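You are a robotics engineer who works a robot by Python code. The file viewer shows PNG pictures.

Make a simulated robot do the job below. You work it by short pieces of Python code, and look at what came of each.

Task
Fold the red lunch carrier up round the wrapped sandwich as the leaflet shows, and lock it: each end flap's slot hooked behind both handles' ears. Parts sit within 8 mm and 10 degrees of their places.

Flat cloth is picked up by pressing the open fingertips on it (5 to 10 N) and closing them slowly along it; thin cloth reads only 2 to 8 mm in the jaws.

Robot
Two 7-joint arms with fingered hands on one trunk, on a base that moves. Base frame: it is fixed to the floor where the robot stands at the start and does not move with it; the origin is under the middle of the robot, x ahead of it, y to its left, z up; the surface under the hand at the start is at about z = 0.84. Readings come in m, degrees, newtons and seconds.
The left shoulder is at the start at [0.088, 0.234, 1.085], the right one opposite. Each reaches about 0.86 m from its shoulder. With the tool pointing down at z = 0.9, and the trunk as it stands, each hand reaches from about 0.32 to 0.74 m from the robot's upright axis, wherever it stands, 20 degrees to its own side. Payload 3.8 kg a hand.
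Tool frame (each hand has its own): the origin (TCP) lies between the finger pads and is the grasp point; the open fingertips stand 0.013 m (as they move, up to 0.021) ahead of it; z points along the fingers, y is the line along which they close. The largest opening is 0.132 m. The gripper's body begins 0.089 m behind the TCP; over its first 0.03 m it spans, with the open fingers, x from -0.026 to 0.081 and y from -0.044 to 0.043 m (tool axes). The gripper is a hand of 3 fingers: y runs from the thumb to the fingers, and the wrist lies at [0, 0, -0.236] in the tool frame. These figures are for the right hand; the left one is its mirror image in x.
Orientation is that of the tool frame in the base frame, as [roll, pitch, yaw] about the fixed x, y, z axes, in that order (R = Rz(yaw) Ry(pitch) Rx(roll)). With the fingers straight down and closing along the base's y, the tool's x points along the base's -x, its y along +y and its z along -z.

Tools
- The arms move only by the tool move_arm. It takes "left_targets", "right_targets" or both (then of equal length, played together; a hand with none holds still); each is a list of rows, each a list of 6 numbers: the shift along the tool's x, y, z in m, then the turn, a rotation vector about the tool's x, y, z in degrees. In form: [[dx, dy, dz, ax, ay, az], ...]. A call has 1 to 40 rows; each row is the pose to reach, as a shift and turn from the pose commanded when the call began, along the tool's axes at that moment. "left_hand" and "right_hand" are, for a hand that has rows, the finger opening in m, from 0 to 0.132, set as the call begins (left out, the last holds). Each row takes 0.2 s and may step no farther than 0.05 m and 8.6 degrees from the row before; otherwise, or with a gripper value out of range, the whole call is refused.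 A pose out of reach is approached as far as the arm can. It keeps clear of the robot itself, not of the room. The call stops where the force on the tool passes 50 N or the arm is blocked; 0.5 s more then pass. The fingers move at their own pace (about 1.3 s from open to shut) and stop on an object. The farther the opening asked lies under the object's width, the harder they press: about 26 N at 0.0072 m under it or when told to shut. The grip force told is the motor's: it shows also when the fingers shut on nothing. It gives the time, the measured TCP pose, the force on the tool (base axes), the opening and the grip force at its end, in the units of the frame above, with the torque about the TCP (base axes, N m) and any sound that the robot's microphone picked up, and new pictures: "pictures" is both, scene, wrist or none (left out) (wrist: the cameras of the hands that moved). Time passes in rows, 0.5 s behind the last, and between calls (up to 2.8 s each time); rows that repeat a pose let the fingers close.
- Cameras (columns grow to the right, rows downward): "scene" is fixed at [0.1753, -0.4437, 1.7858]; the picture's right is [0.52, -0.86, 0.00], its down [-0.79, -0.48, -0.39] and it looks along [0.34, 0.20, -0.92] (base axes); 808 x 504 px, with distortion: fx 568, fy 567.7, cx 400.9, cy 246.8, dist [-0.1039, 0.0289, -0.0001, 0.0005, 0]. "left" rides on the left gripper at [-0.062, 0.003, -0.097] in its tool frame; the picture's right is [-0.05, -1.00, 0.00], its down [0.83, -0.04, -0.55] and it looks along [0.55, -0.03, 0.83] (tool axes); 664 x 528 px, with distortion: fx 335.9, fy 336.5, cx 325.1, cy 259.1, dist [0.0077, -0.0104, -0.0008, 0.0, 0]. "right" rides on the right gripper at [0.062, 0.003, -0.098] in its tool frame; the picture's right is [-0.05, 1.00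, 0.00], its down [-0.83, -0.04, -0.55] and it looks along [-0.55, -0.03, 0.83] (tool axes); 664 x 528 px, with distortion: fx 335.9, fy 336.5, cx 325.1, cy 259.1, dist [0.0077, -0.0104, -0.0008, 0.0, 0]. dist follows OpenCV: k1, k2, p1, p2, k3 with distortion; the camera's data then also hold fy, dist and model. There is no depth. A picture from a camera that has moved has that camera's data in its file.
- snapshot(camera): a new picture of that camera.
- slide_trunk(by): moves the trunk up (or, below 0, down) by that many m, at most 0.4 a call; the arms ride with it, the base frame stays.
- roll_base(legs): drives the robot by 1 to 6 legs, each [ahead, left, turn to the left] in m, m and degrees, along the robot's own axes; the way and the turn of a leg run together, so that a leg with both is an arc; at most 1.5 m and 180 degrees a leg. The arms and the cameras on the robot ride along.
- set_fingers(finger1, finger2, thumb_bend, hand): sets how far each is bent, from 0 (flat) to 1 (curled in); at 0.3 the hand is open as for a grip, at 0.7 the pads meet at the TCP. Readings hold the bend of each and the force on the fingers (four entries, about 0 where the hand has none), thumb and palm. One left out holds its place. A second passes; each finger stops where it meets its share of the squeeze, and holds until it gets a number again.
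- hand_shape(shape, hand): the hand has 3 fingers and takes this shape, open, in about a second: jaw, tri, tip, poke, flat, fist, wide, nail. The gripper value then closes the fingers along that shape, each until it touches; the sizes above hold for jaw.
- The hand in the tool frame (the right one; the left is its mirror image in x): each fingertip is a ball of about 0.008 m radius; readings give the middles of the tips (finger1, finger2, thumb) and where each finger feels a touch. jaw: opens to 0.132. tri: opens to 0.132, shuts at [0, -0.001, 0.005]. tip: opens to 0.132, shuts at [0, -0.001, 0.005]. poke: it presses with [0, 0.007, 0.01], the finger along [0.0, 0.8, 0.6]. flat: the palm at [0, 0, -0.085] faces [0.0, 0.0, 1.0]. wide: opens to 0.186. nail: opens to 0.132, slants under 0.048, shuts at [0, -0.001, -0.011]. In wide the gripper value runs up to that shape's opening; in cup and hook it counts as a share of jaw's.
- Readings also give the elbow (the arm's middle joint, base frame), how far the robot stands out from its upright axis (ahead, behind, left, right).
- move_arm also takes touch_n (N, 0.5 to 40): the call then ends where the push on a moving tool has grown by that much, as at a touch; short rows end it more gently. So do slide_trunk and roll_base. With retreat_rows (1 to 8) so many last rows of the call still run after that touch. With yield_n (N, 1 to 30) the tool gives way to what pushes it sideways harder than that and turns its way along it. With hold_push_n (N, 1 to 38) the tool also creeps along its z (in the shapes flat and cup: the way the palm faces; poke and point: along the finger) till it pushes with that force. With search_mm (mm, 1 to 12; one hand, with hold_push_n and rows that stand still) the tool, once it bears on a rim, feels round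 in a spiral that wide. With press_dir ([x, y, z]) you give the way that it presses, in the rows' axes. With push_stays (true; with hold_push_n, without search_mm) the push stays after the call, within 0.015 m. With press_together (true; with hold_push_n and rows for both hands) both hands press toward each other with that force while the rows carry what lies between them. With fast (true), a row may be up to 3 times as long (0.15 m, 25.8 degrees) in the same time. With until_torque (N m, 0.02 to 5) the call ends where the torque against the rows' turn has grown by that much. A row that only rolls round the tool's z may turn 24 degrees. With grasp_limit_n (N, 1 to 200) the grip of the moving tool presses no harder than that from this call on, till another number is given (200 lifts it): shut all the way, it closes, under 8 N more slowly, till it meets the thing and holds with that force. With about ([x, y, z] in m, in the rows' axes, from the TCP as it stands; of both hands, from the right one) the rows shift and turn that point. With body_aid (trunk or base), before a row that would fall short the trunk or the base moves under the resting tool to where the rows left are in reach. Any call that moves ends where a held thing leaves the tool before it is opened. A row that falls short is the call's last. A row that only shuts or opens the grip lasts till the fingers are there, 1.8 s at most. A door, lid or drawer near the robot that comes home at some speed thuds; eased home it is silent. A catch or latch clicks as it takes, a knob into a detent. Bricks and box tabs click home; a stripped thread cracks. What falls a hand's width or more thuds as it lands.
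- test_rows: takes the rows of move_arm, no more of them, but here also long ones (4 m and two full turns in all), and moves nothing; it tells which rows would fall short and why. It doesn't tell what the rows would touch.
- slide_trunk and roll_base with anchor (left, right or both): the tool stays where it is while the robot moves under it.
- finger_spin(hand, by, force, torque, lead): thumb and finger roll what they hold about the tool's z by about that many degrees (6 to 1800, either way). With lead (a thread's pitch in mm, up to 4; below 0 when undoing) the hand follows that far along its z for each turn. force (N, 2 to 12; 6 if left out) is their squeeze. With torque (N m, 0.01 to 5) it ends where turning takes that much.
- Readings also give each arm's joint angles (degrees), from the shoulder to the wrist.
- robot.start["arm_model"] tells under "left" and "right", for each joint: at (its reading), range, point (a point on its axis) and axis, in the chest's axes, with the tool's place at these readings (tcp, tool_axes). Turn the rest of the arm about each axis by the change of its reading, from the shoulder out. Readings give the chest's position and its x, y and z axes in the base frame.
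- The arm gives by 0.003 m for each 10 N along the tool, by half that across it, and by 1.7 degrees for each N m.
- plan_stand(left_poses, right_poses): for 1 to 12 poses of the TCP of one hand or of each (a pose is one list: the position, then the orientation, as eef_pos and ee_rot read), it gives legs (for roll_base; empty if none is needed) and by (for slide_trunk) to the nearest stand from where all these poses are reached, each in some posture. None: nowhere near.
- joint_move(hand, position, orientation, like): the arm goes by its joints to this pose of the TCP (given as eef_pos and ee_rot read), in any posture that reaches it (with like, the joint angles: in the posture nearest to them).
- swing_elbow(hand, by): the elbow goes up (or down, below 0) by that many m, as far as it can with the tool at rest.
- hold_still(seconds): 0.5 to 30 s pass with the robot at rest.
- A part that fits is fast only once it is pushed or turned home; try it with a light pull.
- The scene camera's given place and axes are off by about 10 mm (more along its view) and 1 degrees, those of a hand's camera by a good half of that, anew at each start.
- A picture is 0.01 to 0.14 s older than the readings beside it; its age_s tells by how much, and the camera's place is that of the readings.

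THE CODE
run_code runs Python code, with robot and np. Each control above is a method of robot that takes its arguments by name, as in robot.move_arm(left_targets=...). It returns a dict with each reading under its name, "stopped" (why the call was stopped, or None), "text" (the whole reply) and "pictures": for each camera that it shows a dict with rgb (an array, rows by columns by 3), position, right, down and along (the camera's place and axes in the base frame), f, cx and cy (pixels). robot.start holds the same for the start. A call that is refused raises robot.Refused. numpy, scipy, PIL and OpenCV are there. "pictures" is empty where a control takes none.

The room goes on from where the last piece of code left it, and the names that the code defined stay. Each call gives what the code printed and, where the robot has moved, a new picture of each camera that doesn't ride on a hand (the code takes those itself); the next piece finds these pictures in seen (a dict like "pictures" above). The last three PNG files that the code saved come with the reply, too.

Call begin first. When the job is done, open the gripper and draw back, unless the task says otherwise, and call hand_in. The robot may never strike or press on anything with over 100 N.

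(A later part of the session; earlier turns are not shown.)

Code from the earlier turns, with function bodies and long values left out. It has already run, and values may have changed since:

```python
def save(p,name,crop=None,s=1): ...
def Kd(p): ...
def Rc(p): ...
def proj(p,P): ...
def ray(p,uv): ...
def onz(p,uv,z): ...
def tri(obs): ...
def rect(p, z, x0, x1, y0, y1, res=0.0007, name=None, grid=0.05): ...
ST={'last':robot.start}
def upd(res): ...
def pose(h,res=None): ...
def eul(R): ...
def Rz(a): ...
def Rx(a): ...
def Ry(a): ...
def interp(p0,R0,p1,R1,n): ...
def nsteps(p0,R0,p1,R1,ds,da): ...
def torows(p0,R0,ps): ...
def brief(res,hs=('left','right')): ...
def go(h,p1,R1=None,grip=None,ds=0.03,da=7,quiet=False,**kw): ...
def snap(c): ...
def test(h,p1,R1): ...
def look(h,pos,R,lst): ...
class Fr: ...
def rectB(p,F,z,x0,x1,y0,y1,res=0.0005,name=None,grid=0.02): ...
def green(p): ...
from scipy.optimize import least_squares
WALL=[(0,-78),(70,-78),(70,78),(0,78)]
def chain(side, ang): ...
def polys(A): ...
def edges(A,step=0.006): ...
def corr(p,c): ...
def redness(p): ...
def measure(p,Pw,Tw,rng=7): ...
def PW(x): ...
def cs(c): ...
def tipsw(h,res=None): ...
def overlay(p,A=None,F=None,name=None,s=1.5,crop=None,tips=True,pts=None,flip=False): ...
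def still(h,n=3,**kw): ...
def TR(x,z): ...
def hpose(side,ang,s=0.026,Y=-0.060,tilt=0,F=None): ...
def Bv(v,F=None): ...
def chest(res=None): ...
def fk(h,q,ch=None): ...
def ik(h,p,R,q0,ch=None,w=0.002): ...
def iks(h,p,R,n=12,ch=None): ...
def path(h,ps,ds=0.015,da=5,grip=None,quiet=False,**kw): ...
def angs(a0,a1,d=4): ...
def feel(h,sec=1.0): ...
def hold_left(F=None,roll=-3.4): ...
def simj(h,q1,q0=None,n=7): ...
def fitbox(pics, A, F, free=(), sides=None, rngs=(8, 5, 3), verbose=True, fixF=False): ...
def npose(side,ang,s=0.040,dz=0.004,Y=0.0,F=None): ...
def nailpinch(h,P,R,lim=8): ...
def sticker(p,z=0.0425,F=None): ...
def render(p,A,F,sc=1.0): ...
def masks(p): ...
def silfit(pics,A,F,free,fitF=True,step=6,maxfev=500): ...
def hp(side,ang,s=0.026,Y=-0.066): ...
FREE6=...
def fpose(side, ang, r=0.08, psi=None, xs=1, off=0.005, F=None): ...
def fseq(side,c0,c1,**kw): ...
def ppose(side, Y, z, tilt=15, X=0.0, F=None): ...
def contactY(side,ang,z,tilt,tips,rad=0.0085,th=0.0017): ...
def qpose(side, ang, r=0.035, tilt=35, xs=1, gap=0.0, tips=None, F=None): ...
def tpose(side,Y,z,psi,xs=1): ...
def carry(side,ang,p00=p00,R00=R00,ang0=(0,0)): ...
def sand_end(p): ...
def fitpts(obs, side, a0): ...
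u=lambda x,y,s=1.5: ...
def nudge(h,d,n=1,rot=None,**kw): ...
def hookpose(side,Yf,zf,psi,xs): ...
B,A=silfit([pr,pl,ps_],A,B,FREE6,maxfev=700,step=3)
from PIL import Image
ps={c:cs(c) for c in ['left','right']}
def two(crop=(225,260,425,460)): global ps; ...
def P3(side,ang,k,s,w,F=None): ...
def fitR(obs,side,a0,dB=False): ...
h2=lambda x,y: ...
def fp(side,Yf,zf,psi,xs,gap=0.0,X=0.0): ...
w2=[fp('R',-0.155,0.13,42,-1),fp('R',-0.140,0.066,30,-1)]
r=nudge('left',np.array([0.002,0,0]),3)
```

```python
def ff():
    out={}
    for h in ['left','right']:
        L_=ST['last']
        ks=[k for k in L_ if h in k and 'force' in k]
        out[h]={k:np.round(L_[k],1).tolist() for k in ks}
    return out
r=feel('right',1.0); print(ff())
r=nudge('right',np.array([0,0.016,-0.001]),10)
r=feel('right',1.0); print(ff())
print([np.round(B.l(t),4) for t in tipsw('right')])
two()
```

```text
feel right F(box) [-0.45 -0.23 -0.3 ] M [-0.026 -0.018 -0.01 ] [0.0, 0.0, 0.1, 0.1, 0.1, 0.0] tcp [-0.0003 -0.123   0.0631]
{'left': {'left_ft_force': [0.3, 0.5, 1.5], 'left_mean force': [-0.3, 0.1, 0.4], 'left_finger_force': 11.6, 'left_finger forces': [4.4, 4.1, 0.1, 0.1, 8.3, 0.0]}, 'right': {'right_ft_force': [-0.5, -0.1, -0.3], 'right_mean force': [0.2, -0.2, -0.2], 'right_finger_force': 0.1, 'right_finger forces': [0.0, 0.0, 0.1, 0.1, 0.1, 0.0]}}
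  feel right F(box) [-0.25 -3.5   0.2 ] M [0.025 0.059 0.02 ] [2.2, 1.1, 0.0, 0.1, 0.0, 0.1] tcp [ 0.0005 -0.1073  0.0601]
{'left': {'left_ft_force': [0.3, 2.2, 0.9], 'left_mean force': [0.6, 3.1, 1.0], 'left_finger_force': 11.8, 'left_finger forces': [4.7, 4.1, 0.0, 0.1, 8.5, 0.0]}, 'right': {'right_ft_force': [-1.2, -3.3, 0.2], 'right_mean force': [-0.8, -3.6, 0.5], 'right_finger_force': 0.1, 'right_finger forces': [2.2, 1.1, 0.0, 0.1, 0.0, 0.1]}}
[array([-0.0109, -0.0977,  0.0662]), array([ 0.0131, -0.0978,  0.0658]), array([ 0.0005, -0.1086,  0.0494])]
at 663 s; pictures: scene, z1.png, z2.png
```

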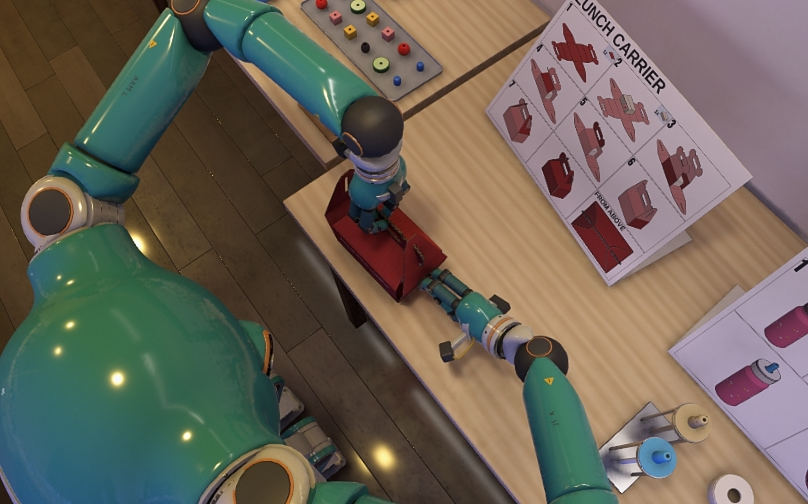

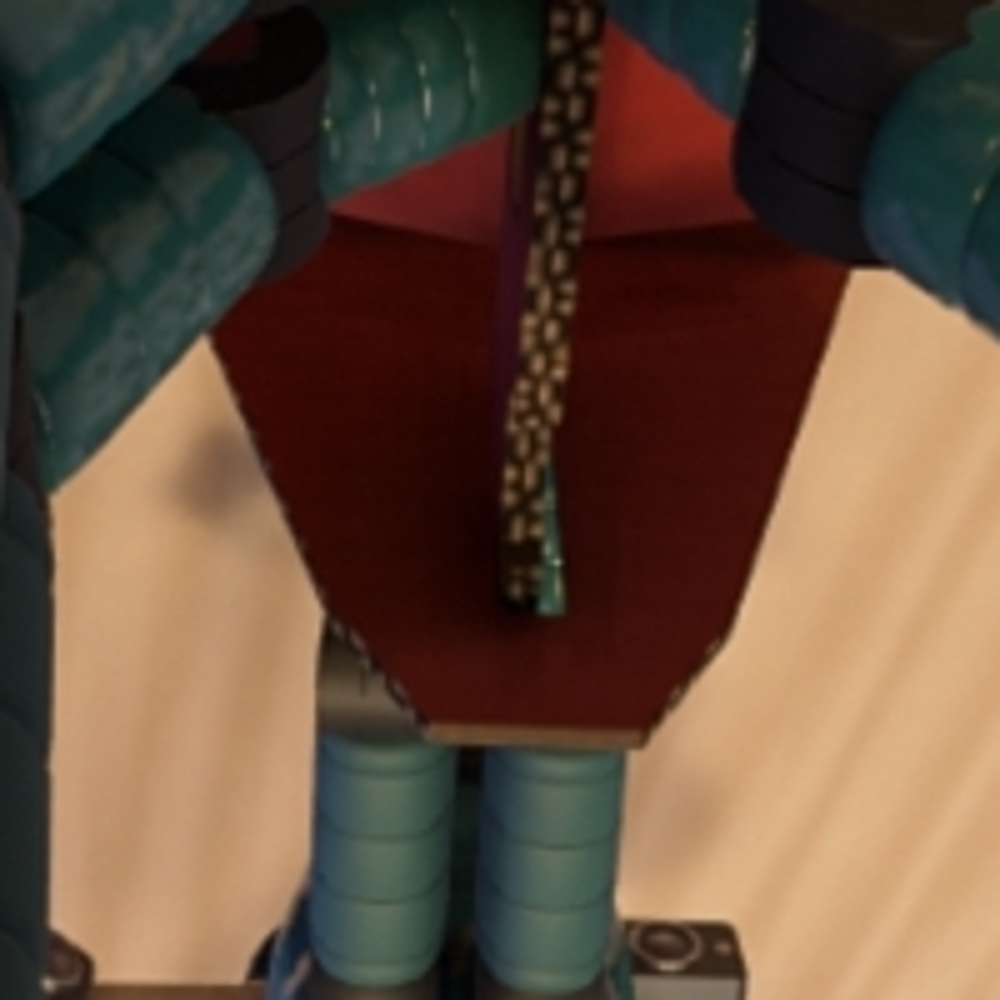

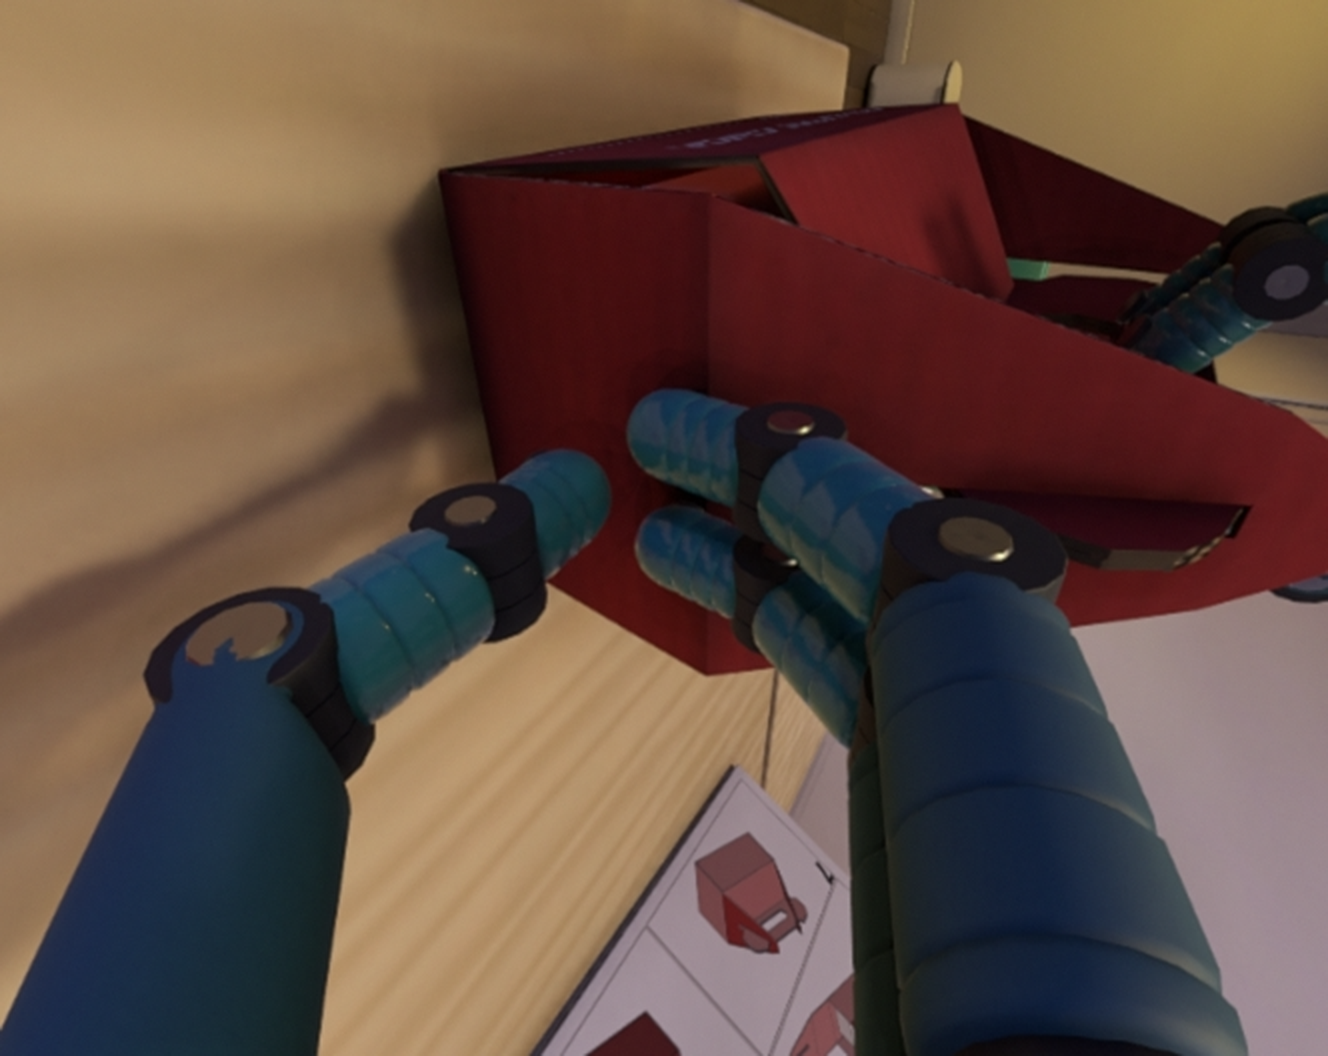

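```python
pr=ps['right']; pl=ps['left']
Image.fromarray(pl['rgb']).resize((1328,1056),Image.LANCZOS).save('/tmp/z1.png')
obs=[(pr,0,0,-49.5,h2(441,174)),(pr,1,0,-49.5,h2(709,196)),(pr,1,0,49.5,h2(706,674)),(pr,1,87,-19,h2(1290,407)),(pr,1,87.5,-3.2,h2(1249,507)),(pr,1,87,19,h2(1195,610))]
print(fitR(obs,'R',[80,30])); o_=fitR(obs,'R',[80,30],True); print(o_)
A['R']=list(o_[0][:2])
overlay(pr,A,name='/tmp/o1.png',s=2); overlay(pl,A,name='/tmp/o2.png',s=2)
print(B.l(pose('left')[0]), ST['last']['chest position'] if 'chest position' in ST['last'] else '')
```

```text
(array([75.9, 35.5]), array([-4.2, -4.3, -3.3, -4.4, -1.8,  6.6,  4.8, -1.7,  3.1, -5.3,  0.4, -3.1]))
(array([77.3, 31.1,  1.8,  3.7, -1.9]), array([-0.2, -0.4, -0.1, -0.2,  0.3,  0.3,  1.3,  2.8,  0.3, -1.9, -1.8, -0.8,  0.6,  1.1, -0.6]))
[0.0023 0.0086 0.1471] [0.1102, -0.09, 1.0965]
at 663 s; pictures: z1.png, o1.png, o2.png
```

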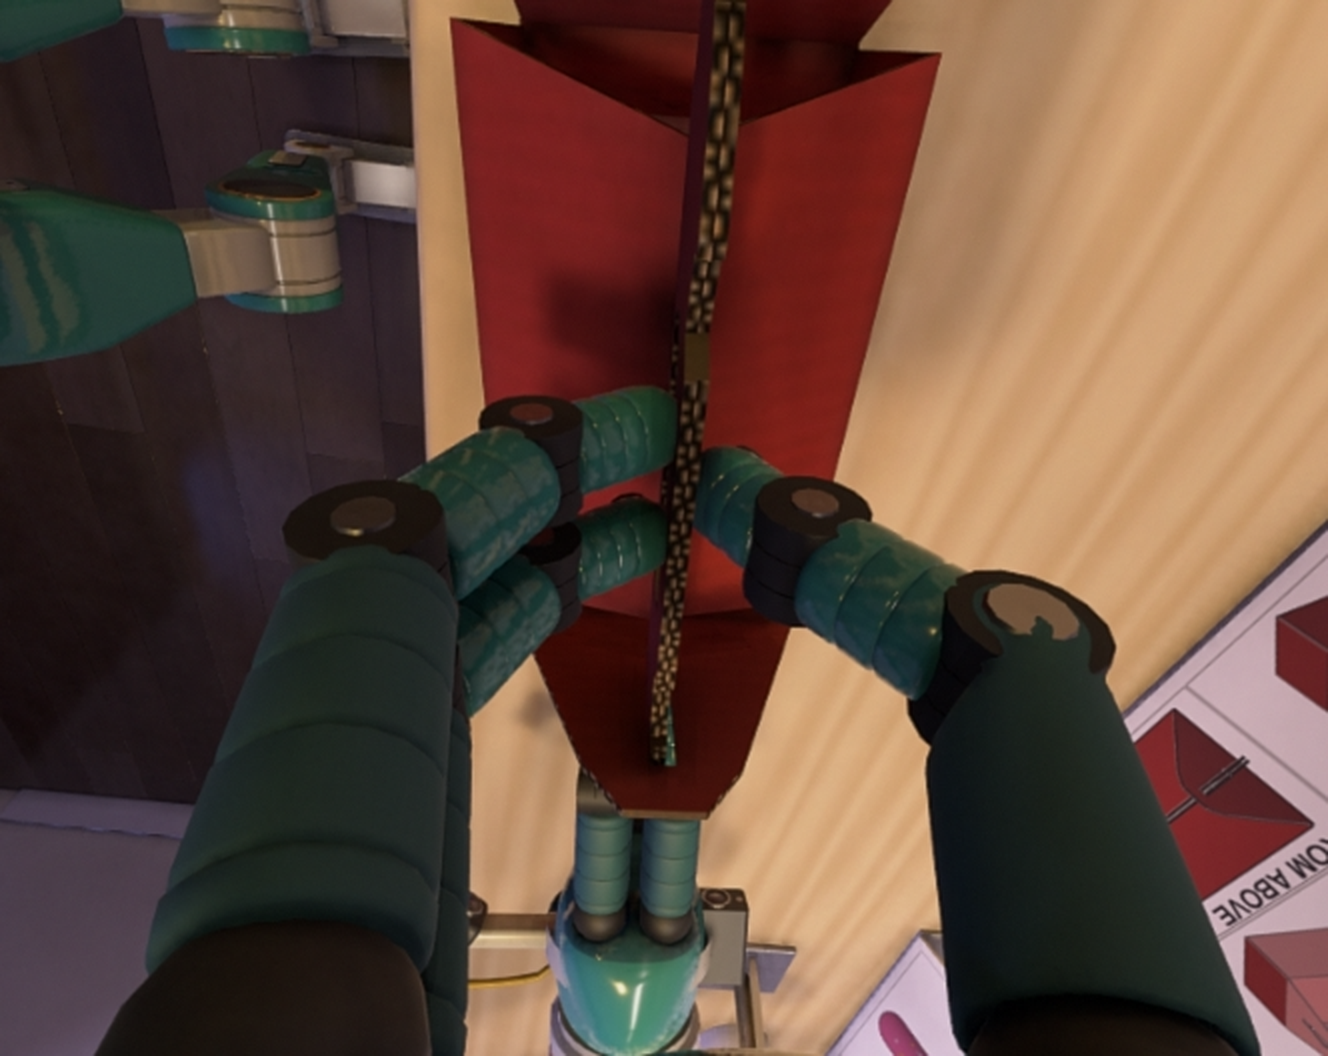

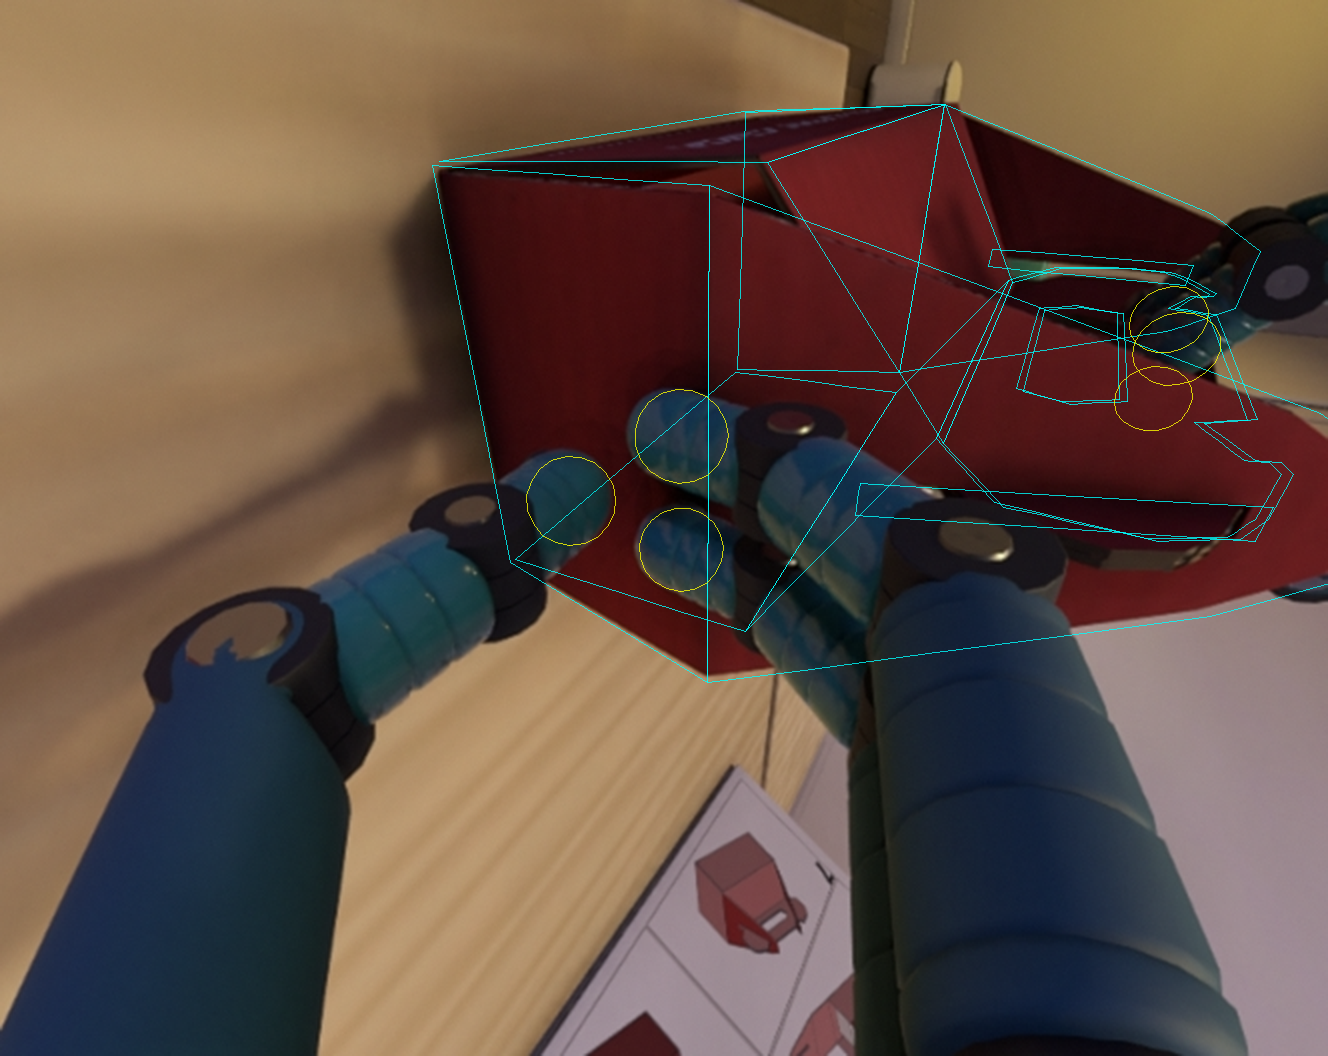

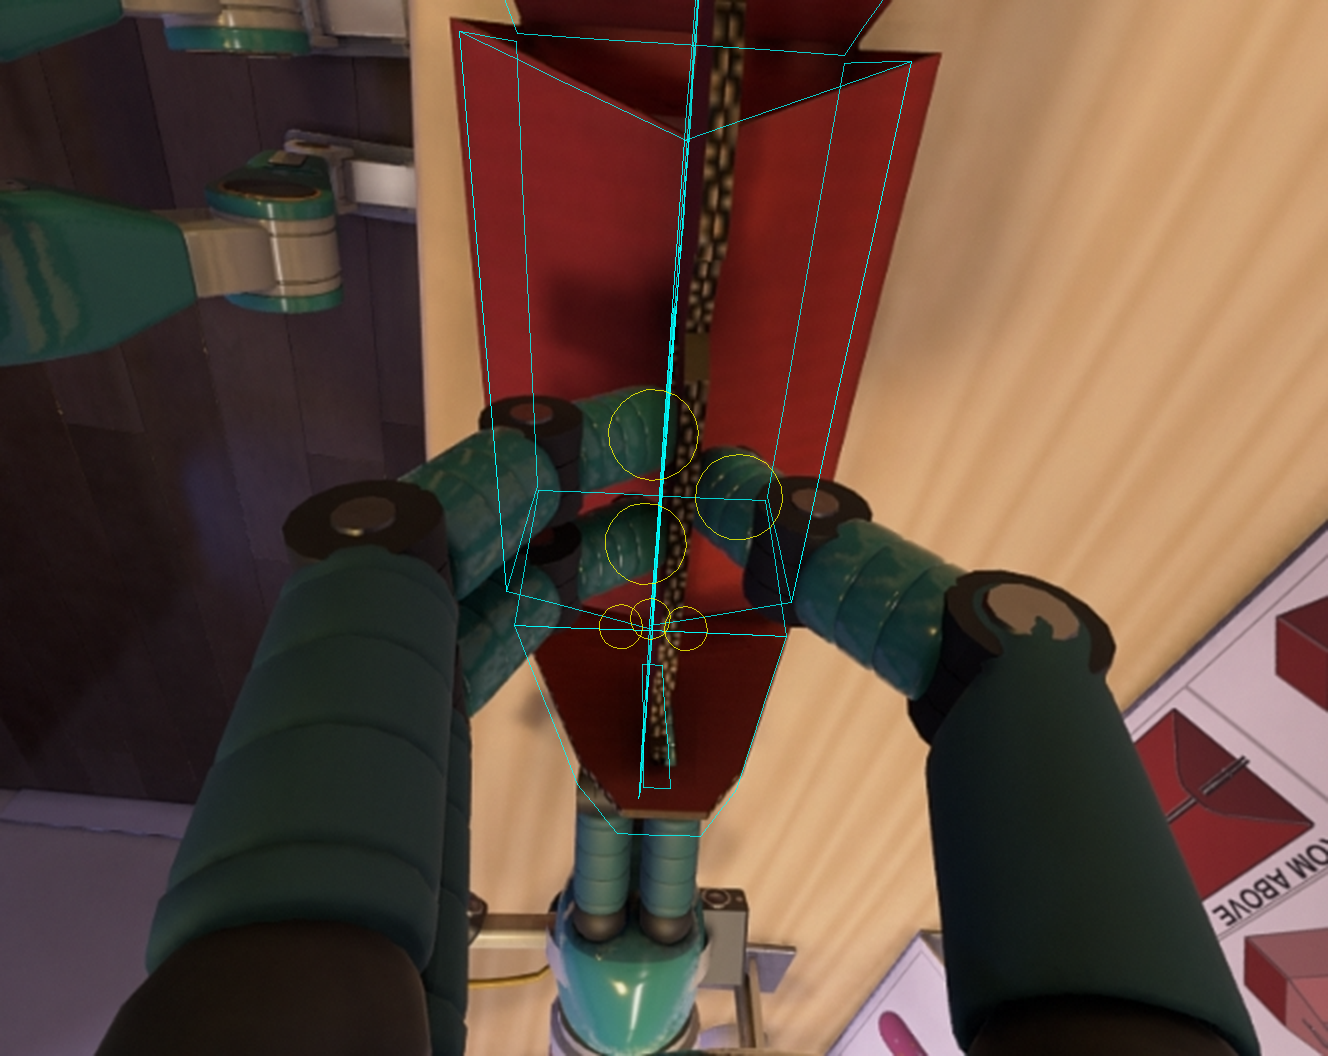

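```python
r=nudge('left',np.array([0.0005,0,-0.003]),4)
print(r['text'][:300])
r=feel('right',1.0); print(ff())
def two():
    global ps
    ps={c:cs(c) for c in ['left','right']}
    Image.fromarray(ps['left']['rgb']).resize((1328,1056),Image.LANCZOS).save('/tmp/z1.png')
    Image.fromarray(ps['right']['rgb']).resize((1328,1056),Image.LANCZOS).save('/tmp/z2.png')
two(); print(B.l(pose('left')[0]))
```

```text
time_s: 664.5
left_eef_pos: [0.488, -0.2046, 0.9837]
left_ee_rot: [-179.8, 0.1, -105.6]
left_ft_force: [0.1, 4.0, 1.9]
left_moment: [0.03, -0.03, -0.03]
left_finger_gap: 0.0054
left_finger_force: 12.1
left_shape: jaw
left_bend: [0.7, 0.7, 0.69]
left_finger forces: [4.5, 4.1, 0.0, 0.0, 8.5, 0.0]
left
  feel right F(box) [-0.39 -2.29 -0.7 ] M [ 0.003 -0.01  -0.02 ] [0.8, 1.8, 0.1, 0.1, 0.0, 0.1] tcp [-0.0005 -0.107   0.0595]
{'left': {'left_ft_force': [0.7, 2.6, 1.9], 'left_mean force': [0.9, 3.0, 1.4], 'left_finger_force': 11.8, 'left_finger forces': [4.5, 4.1, 0.1, 0.1, 8.6, 0.0]}, 'right': {'right_ft_force': [-1.0, -2.1, -0.7], 'right_mean force': [-0.6, -2.8, -0.1], 'right_finger_force': 0.0, 'right_finger forces': [0.8, 1.8, 0.1, 0.1, 0.0, 0.1]}}
[0.0035 0.0107 0.1438]
at 665 s; pictures: scene, z1.png, z2.png
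```

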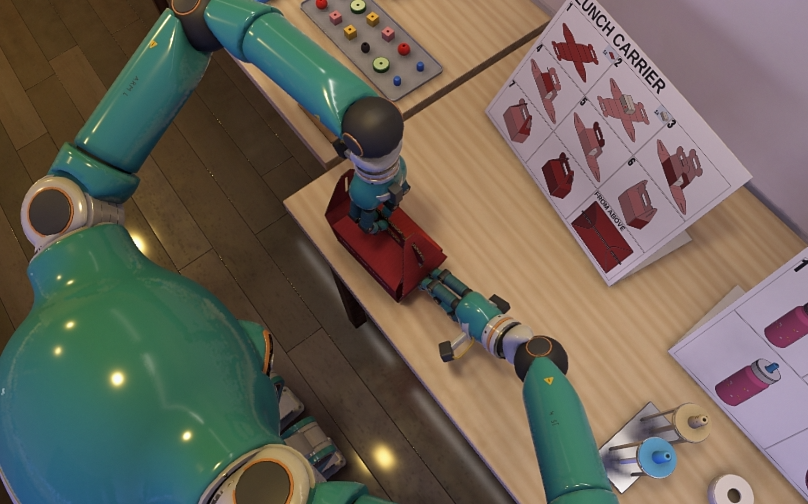

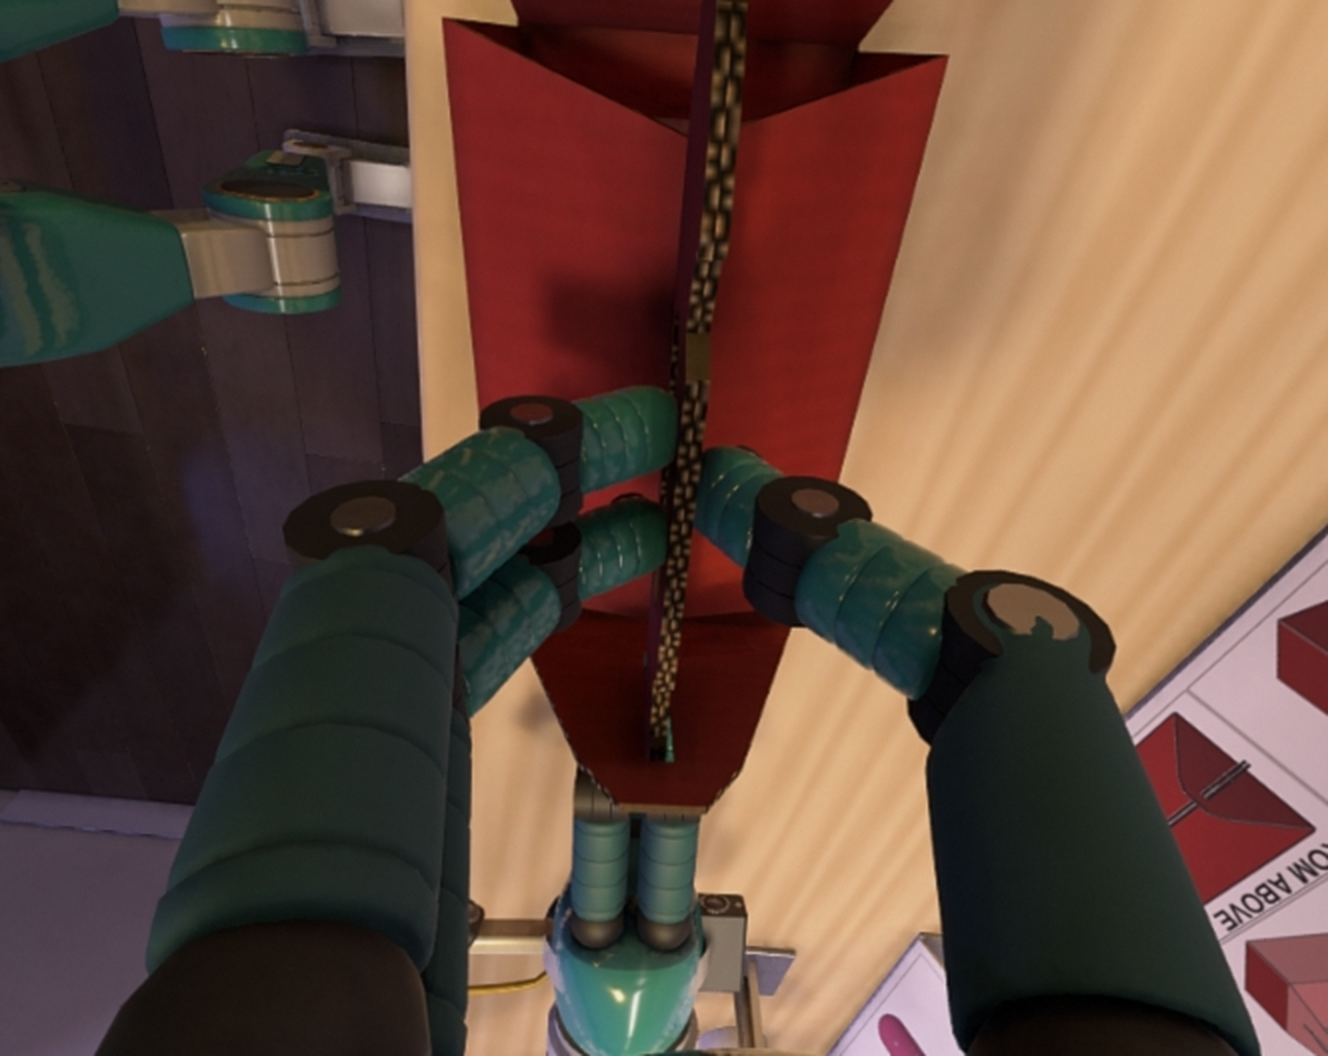

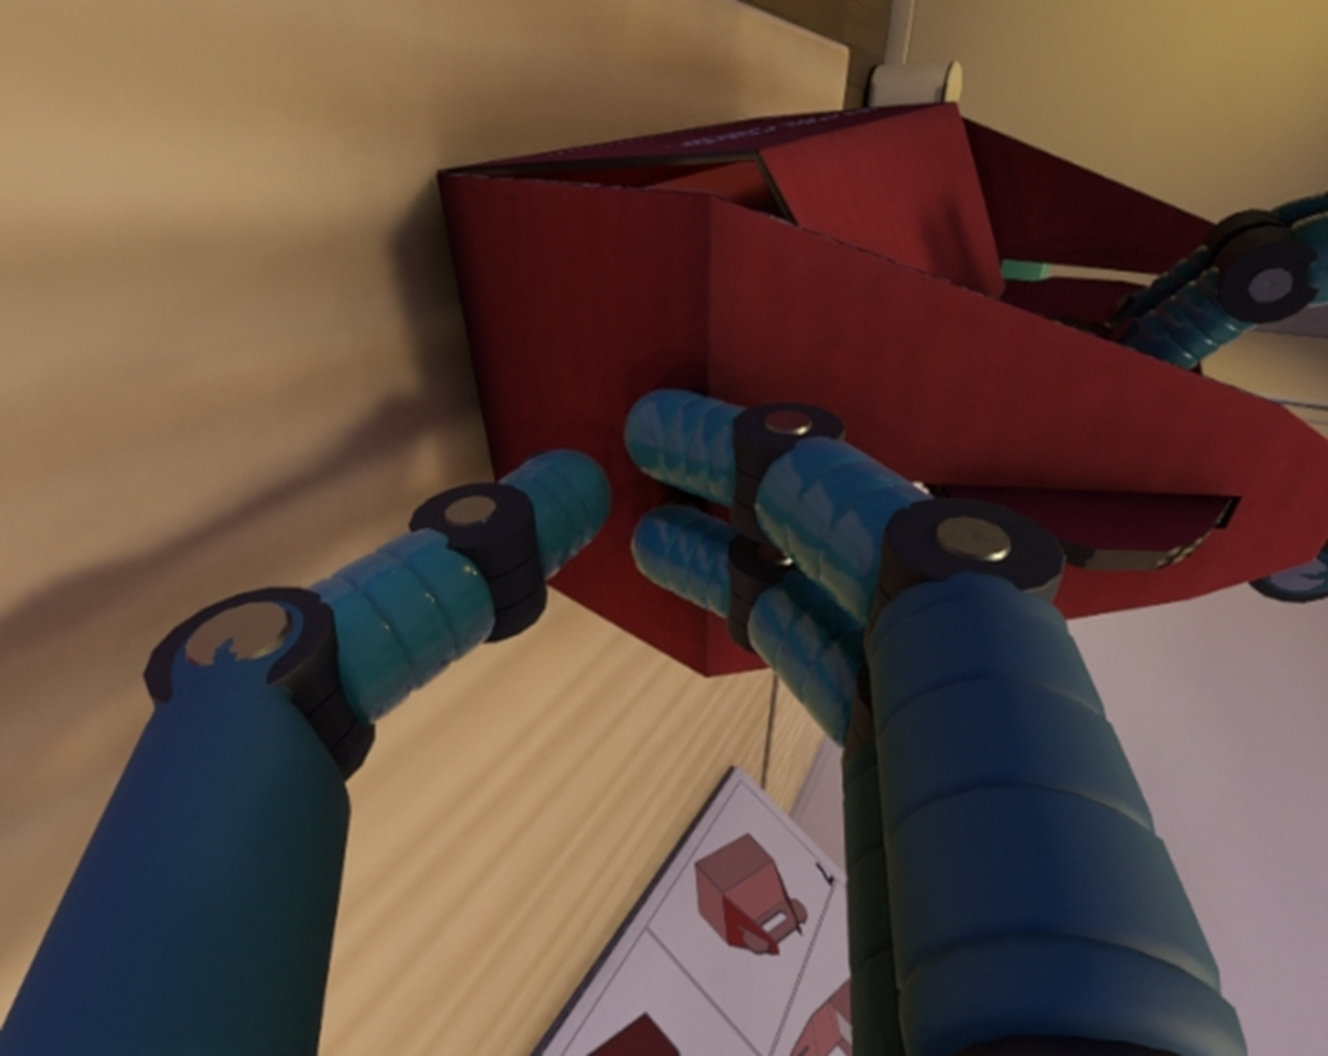

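```python
print(chain('near',A['near']),chain('far',A['far']),WALL)
def fit6(obs,A0,free,prior=0.05,tilt=True):
    def unpack(x):
        A1={k:list(map(float,v)) for k,v in A0.items()}
        for i,(s,j) in enumerate(free): A1[s][j]=x[5+i]
        Rm=Rz(x[3])@Rx(x[4] if tilt else 0); t=x[:3]/1000
        return A1,Rm,t
    def res_(x):
        A1,Rm,t=unpack(x); out=[]
        for pic,side,k,s,w,uv in obs:
            Pl=Rm@P3(side,A1[side],k,s,w)+t
            out+=list(np.ravel(proj(pic,B.w(Pl)))[:2]-np.array(uv))
        out+=list(x[:5]*prior)+list((x[5:]-x0[5:])*prior)
        # lowest base edge on the table; ridges and handle tops meet
        out.append((x[2]-80*abs(np.sin(np.radians(x[4] if tilt else 0))))*1.0)
        for k,s in [(2,0),(2,50)]:
            d=(P3('far',A1['far'],k,s,0)-P3('near',A1['near'],k,s,0))*1000
            out+=[(d[0]-1.8)*1.0,d[2]*1.0]
        return np.array(out)
    x0=np.array([0,0,0,0,0.5 if tilt else 0]+[A0[s][j] for s,j in free],float)
    so=least_squares(res_,x0); A1,Rm,t=unpack(so.x)
    return np.round(so.x[:5],1),{k:[round(a,1) for a in v] for k,v in A1.items()},np.round(so.fun[:2*len(obs)],1)
pr=ps['right']; pl=ps['left']
```

```text
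[(array([-0.05 ,  0.   ,  0.002]), array([-0.0087,  0.    ,  1.    ]), array([ 0., -1.,  0.])), (array([-0.0506,  0.    ,  0.072 ]), array([0.8339, 0.    , 0.5519]), array([ 0., -1.,  0.])), (array([-0.0014,  0.    ,  0.1046]), array([-0.0576,  0.    ,  0.9983]), array([ 0., -1.,  0.]))] [(array([0.05 , 0.   , 0.002]), array([-0.0279,  0.    ,  0.9996]), array([0., 1., 0.])), (array([0.048, 0.   , 0.072]), array([-0.8499,  0.    ,  0.527 ]), array([0., 1., 0.])), (array([-0.0021,  0.    ,  0.1031]), array([-0.0366,  0.    ,  0.9993]), array([0., 1., 0.]))] [(0, -78), (70, -78), (70, 78), (0, 78)]
at 665 s; pictures: none, as the robot has not moved
```

```python
obs=[(pr,'R',0,0,-49.5,h2(441,174)),(pr,'R',1,0,-49.5,h2(709,196)),(pr,'R',1,0,49.5,h2(706,676)),(pr,'R',1,87,-19,h2(1281,403)),(pr,'R',1,87,19,h2(1186,602)),(pr,'R',1,103,9,h2(1315,553)),(pr,'R',1,87.5,-3.2,h2(1241,497)),
(pr,'near',0,70,78,h2(758,152)),(pr,'near',0,70,-78,h2(957,103)),(pr,'near',1,59,-62.5,h2(1003,293)),(pr,'near',2,33,85.5,h2(1110,553)),(pr,'near',2,43,81,h2(1160,553)),
(pl,'near',0,70,-78,h2(443,18)),(pl,'far',0,70,78,h2(948,56)),(pl,'near',1,59,-62.5,h2(690,134)),(pl,'R',1,103,-9,h2(620,803)),(pl,'R',1,103,9,h2(707,805))]
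FA=FREE6+[('R',0),('R',1)]
x_,A_,res_=fit6(obs,A,FA); print(x_,A_,res_)
print('ridge',P3('near',A_['near'],2,0,0), 'slot end',P3('R',A_['R'],1,87.5,0))
```

```text
[ 1.7  3.8  1.6 -0.2  1.3] {'far': [np.float64(88.1), np.float64(63.8), np.float64(-63.4)], 'near': [np.float64(86.9), np.float64(64.8), np.float64(-60.0)], 'L': [69.7, 25.2], 'R': [np.float64(78.7), np.float64(33.7)]} [ 0.8 -0.4  1.6 -0.3  0.9 -0.4 -1.1 -0.4 -1.8 -3.6 -4.7  1.1 -1.6 -3.   2.9 -0.2 -1.8 -0.6 -0.8 -2.8 -6.6 -0.5  6.5  1.5  0.   0.7 -0.  -0.7  1.5
  1.2  0.9  5.2  0.5  5.7]
ridge [-0.0018  0.      0.0999] slot end [ 0.     -0.0604  0.1515]
at 665 s; pictures: none, as the robot has not moved
```

```python
r=nudge('right',np.array([0.0005,0.006,0.001]),8)
print([l_ for l_ in r['text'].split('\n') if 'sound' in l_.lower() or 'click' in l_.lower()], r['stopped'])
r=feel('right',1.0); print(ff())
two(); print(B.l(pose('left')[0]))
```

```text
[] None
  feel right F(box) [ 0.12 -2.25  0.3 ] M [ 0.018 -0.026 -0.04 ] [0.7, 2.6, 0.0, 0.0, 0.0, 0.0] tcp [-0.0004 -0.1017  0.0612]
{'left': {'left_ft_force': [1.3, 3.8, 0.6], 'left_mean force': [1.1, 3.2, 1.7], 'left_finger_force': 12.0, 'left_finger forces': [5.1, 3.9, 0.0, 0.1, 9.0, 0.0]}, 'right': {'right_ft_force': [-0.5, -2.2, 0.3], 'right_mean force': [-1.3, -3.3, 0.1], 'right_finger_force': 0.0, 'right_finger forces': [0.7, 2.6, 0.0, 0.0, 0.0, 0.0]}}
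[0.0034 0.0107 0.1439]
at 668 s; pictures: scene, z1.png, z2.png
```

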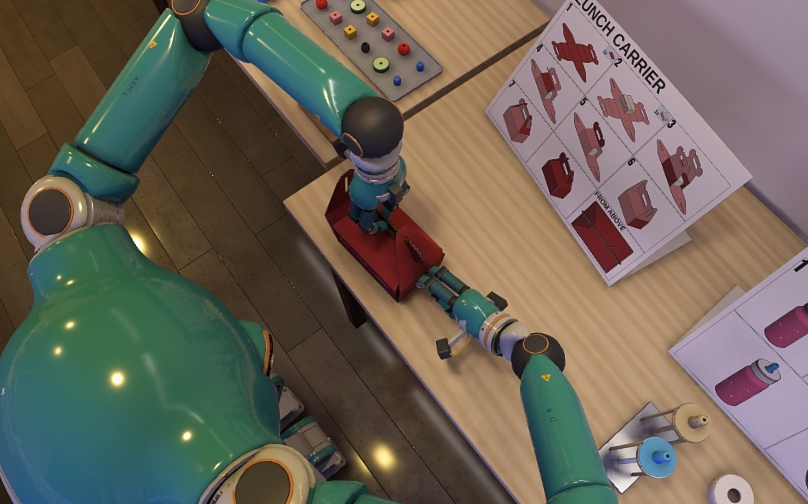

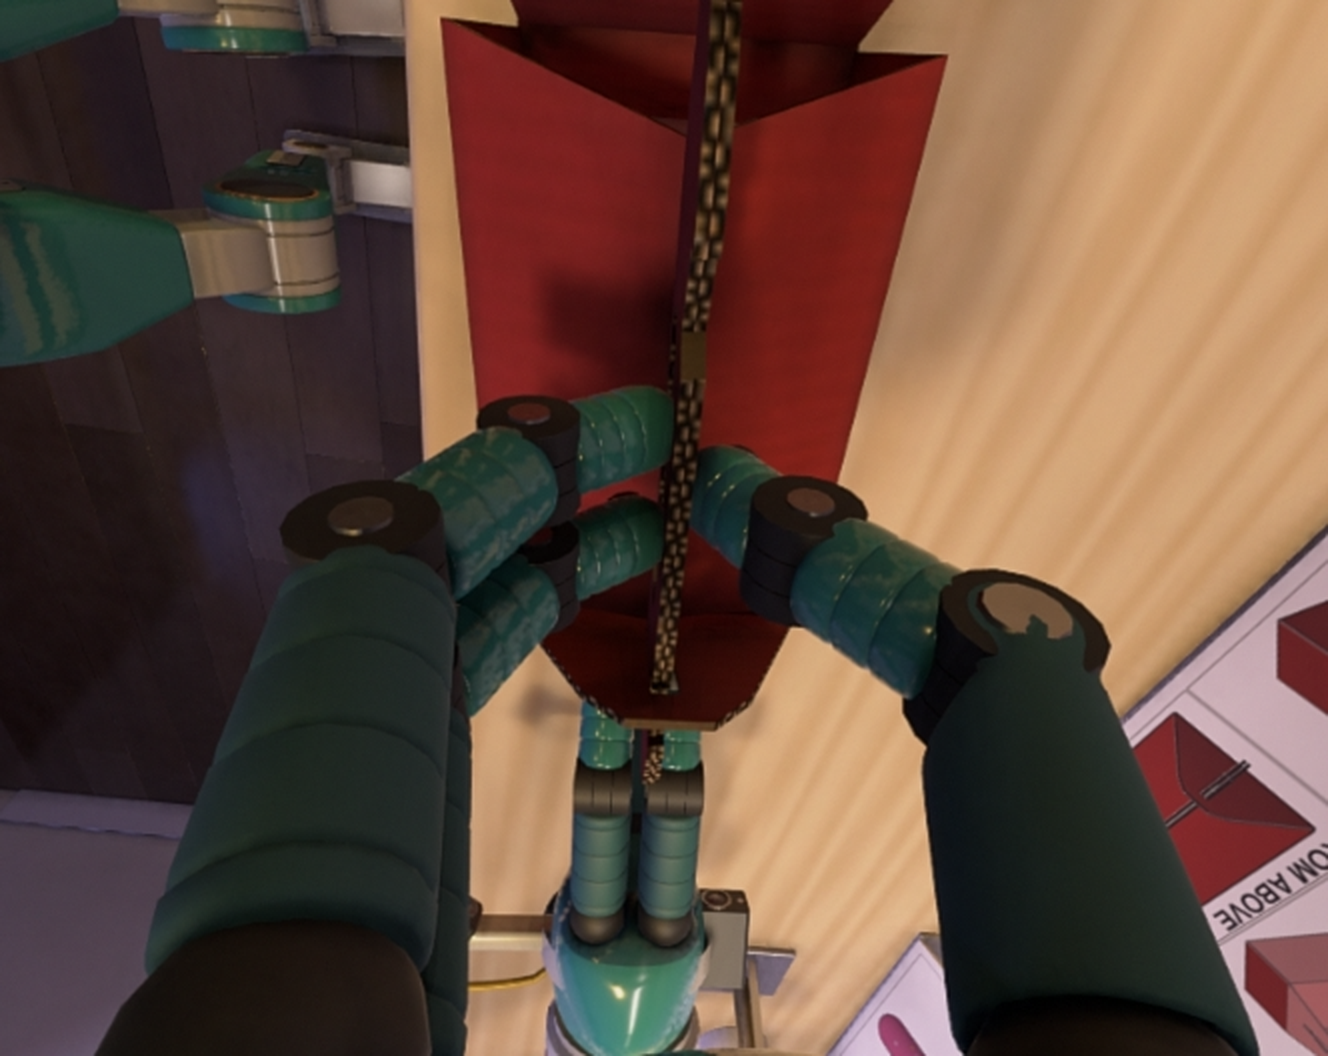

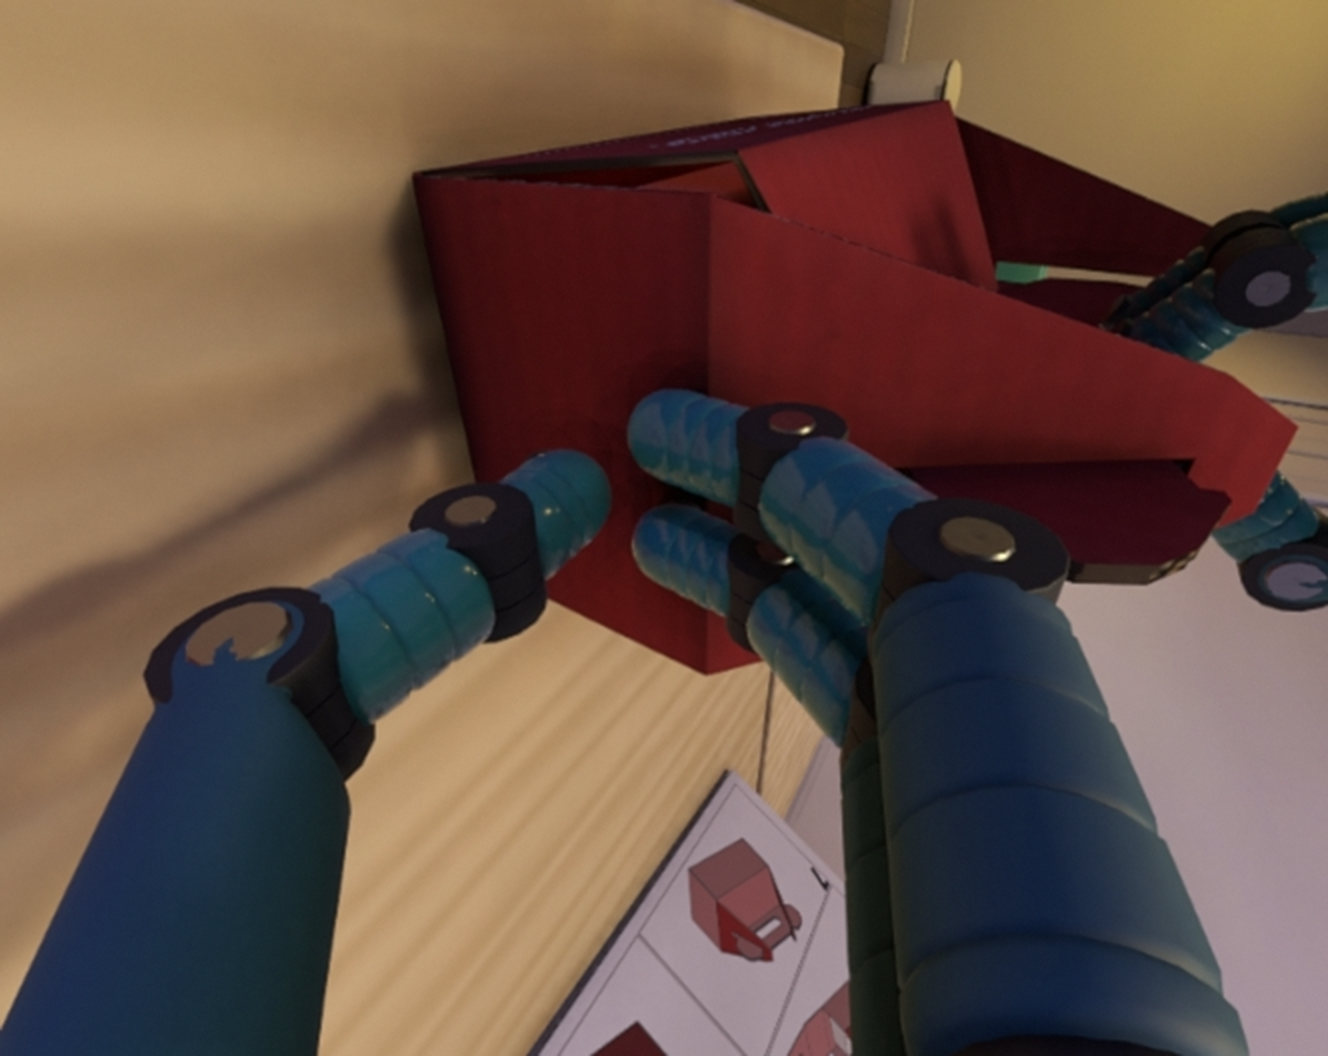

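```python
pr=ps['right']; pl=ps['left']
obs=[(pr,'R',0,0,-49.5,h2(416,177)),(pr,'R',1,0,-49.5,h2(711,197)),(pr,'R',1,0,49.5,h2(706,674)),(pr,'R',1,87,-19,h2(1226,373)),(pr,'R',1,103,-9,h2(1297,429)),(pr,'R',1,103,9,h2(1258,510)),(pr,'R',1,87.5,-3.2,h2(1195,459)),
(pr,'near',0,70,78,h2(737,153)),(pr,'near',0,70,-78,h2(948,101)),(pr,'near',1,59,-62.5,h2(997,291)),(pr,'near',2,33,85.5,h2(1112,565)),(pr,'near',2,43,81,h2(1162,565)),(pr,'near',2,52.5,57,h2(1229,500)),
(pl,'near',0,70,-78,h2(442,18)),(pl,'far',0,70,78,h2(947,56)),(pl,'near',1,59,-62.5,h2(688,134)),(pl,'R',1,103,-9,h2(624,718)),(pl,'R',1,103,9,h2(716,722))]
x_,A_,res_=fit6(obs,A,FA); print(x_,{k:np.array(v).tolist() for k,v in A_.items()},res_)
print('ridge',P3('near',A_['near'],2,0,0), 'slot end',P3('R',A_['R'],1,87.5,0))
r=feel('right',3.0); print(ff())
```

```text
[ 1.9  3.5 -0.5 -0.1  1. ] {'far': [87.9, 63.8, -60.7], 'near': [86.5, 64.8, -60.8], 'L': [69.7, 25.2], 'R': [84.0, 36.2]} [-0.1 -0.   1.1 -0.4  1.2 -0.2  0.8 -0.1 -1.2 -2.7 -4.2 -0.2 -0.9 -1.7  2.5 -0.5 -1.8 -0.9 -0.9 -1.6 -9.3 -0.8  5.7  0.6  3.5  1.8  1.1  0.7 -0.5
 -1.4  0.7 -0.2  2.1  3.6  0.8  3.2]
ridge [-0.0025  0.      0.1002] slot end [ 0.     -0.0433  0.1472]
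  feel right F(box) [ 0.42 -3.31  0.6 ] M [ 0.023  0.027 -0.04 ] [0.9, 2.8, 0.0, 0.1, 0.0, 0.1] tcp [-0.0004 -0.1017  0.0615]
{'left': {'left_ft_force': [2.2, 2.2, 1.1], 'left_mean force': [1.0, 3.2, 1.1], 'left_finger_force': 11.5, 'left_finger forces': [4.6, 4.7, 0.0, 0.0, 9.2, 0.0]}, 'right': {'right_ft_force': [-0.5, -3.3, 0.6], 'right_mean force': [-1.1, -3.1, 0.2], 'right_finger_force': 0.0, 'right_finger forces': [0.9, 2.8, 0.0, 0.1, 0.0, 0.1]}}
at 671 s; pictures: scene
```

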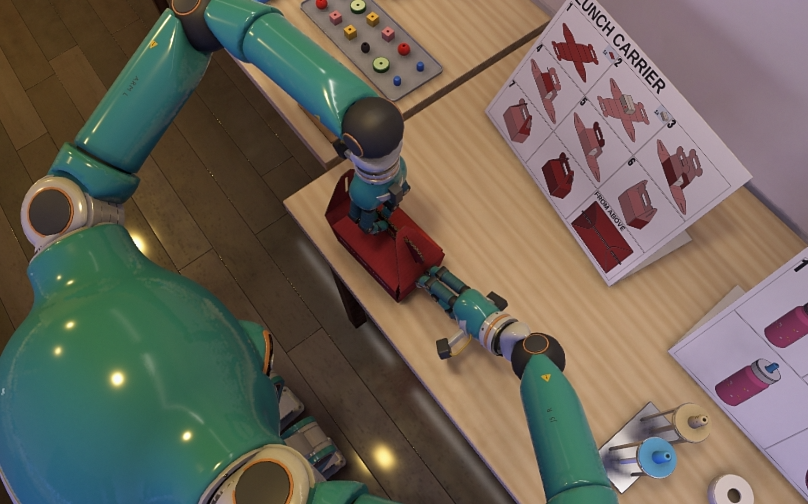

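```python
r=nudge('left',np.array([0,-0.001,0.004]),5)
r=feel('right',1.0); print(ff(), B.l(pose('left')[0]))
r=nudge('right',np.array([0.0,0.006,0.001]),8)
r=feel('right',1.5); print(ff(), B.l(pose('left')[0]))
two()
```

```text
feel right F(box) [-0.21 -4.01  0.1 ] M [-0.018  0.026  0.02 ] [1.9, 1.1, 0.1, 0.1, 0.0, 0.1] tcp [-0.0004 -0.1016  0.0614]
{'left': {'left_ft_force': [0.9, 2.4, -0.2], 'left_mean force': [0.6, 2.7, -0.1], 'left_finger_force': 12.3, 'left_finger forces': [4.7, 4.6, 0.0, 0.0, 9.1, 0.0]}, 'right': {'right_ft_force': [-1.3, -3.8, 0.1], 'right_mean force': [-0.8, -3.3, 0.3], 'right_finger_force': 0.1, 'right_finger forces': [1.9, 1.1, 0.1, 0.1, 0.0, 0.1]}} [0.003  0.0091 0.1478]
  feel right F(box) [ 0.21 -3.68 -0.5 ] M [ 0.007  0.012 -0.02 ] [1.0, 3.4, 0.0, 0.0, 0.0, 0.1] tcp [-0.0006 -0.0951  0.0633]
{'left': {'left_ft_force': [0.2, 3.8, 0.0], 'left_mean force': [0.8, 3.4, 0.9], 'left_finger_force': 11.9, 'left_finger forces': [4.6, 4.7, 0.0, 0.1, 9.2, 0.0]}, 'right': {'right_ft_force': [-0.8, -3.6, -0.5], 'right_mean force': [-0.7, -4.3, -0.8], 'right_finger_force': 0.1, 'right_finger forces': [1.0, 3.4, 0.0, 0.0, 0.0, 0.1]}} [0.0033 0.0085 0.1476]
at 677 s; pictures: scene, z1.png, z2.png
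```

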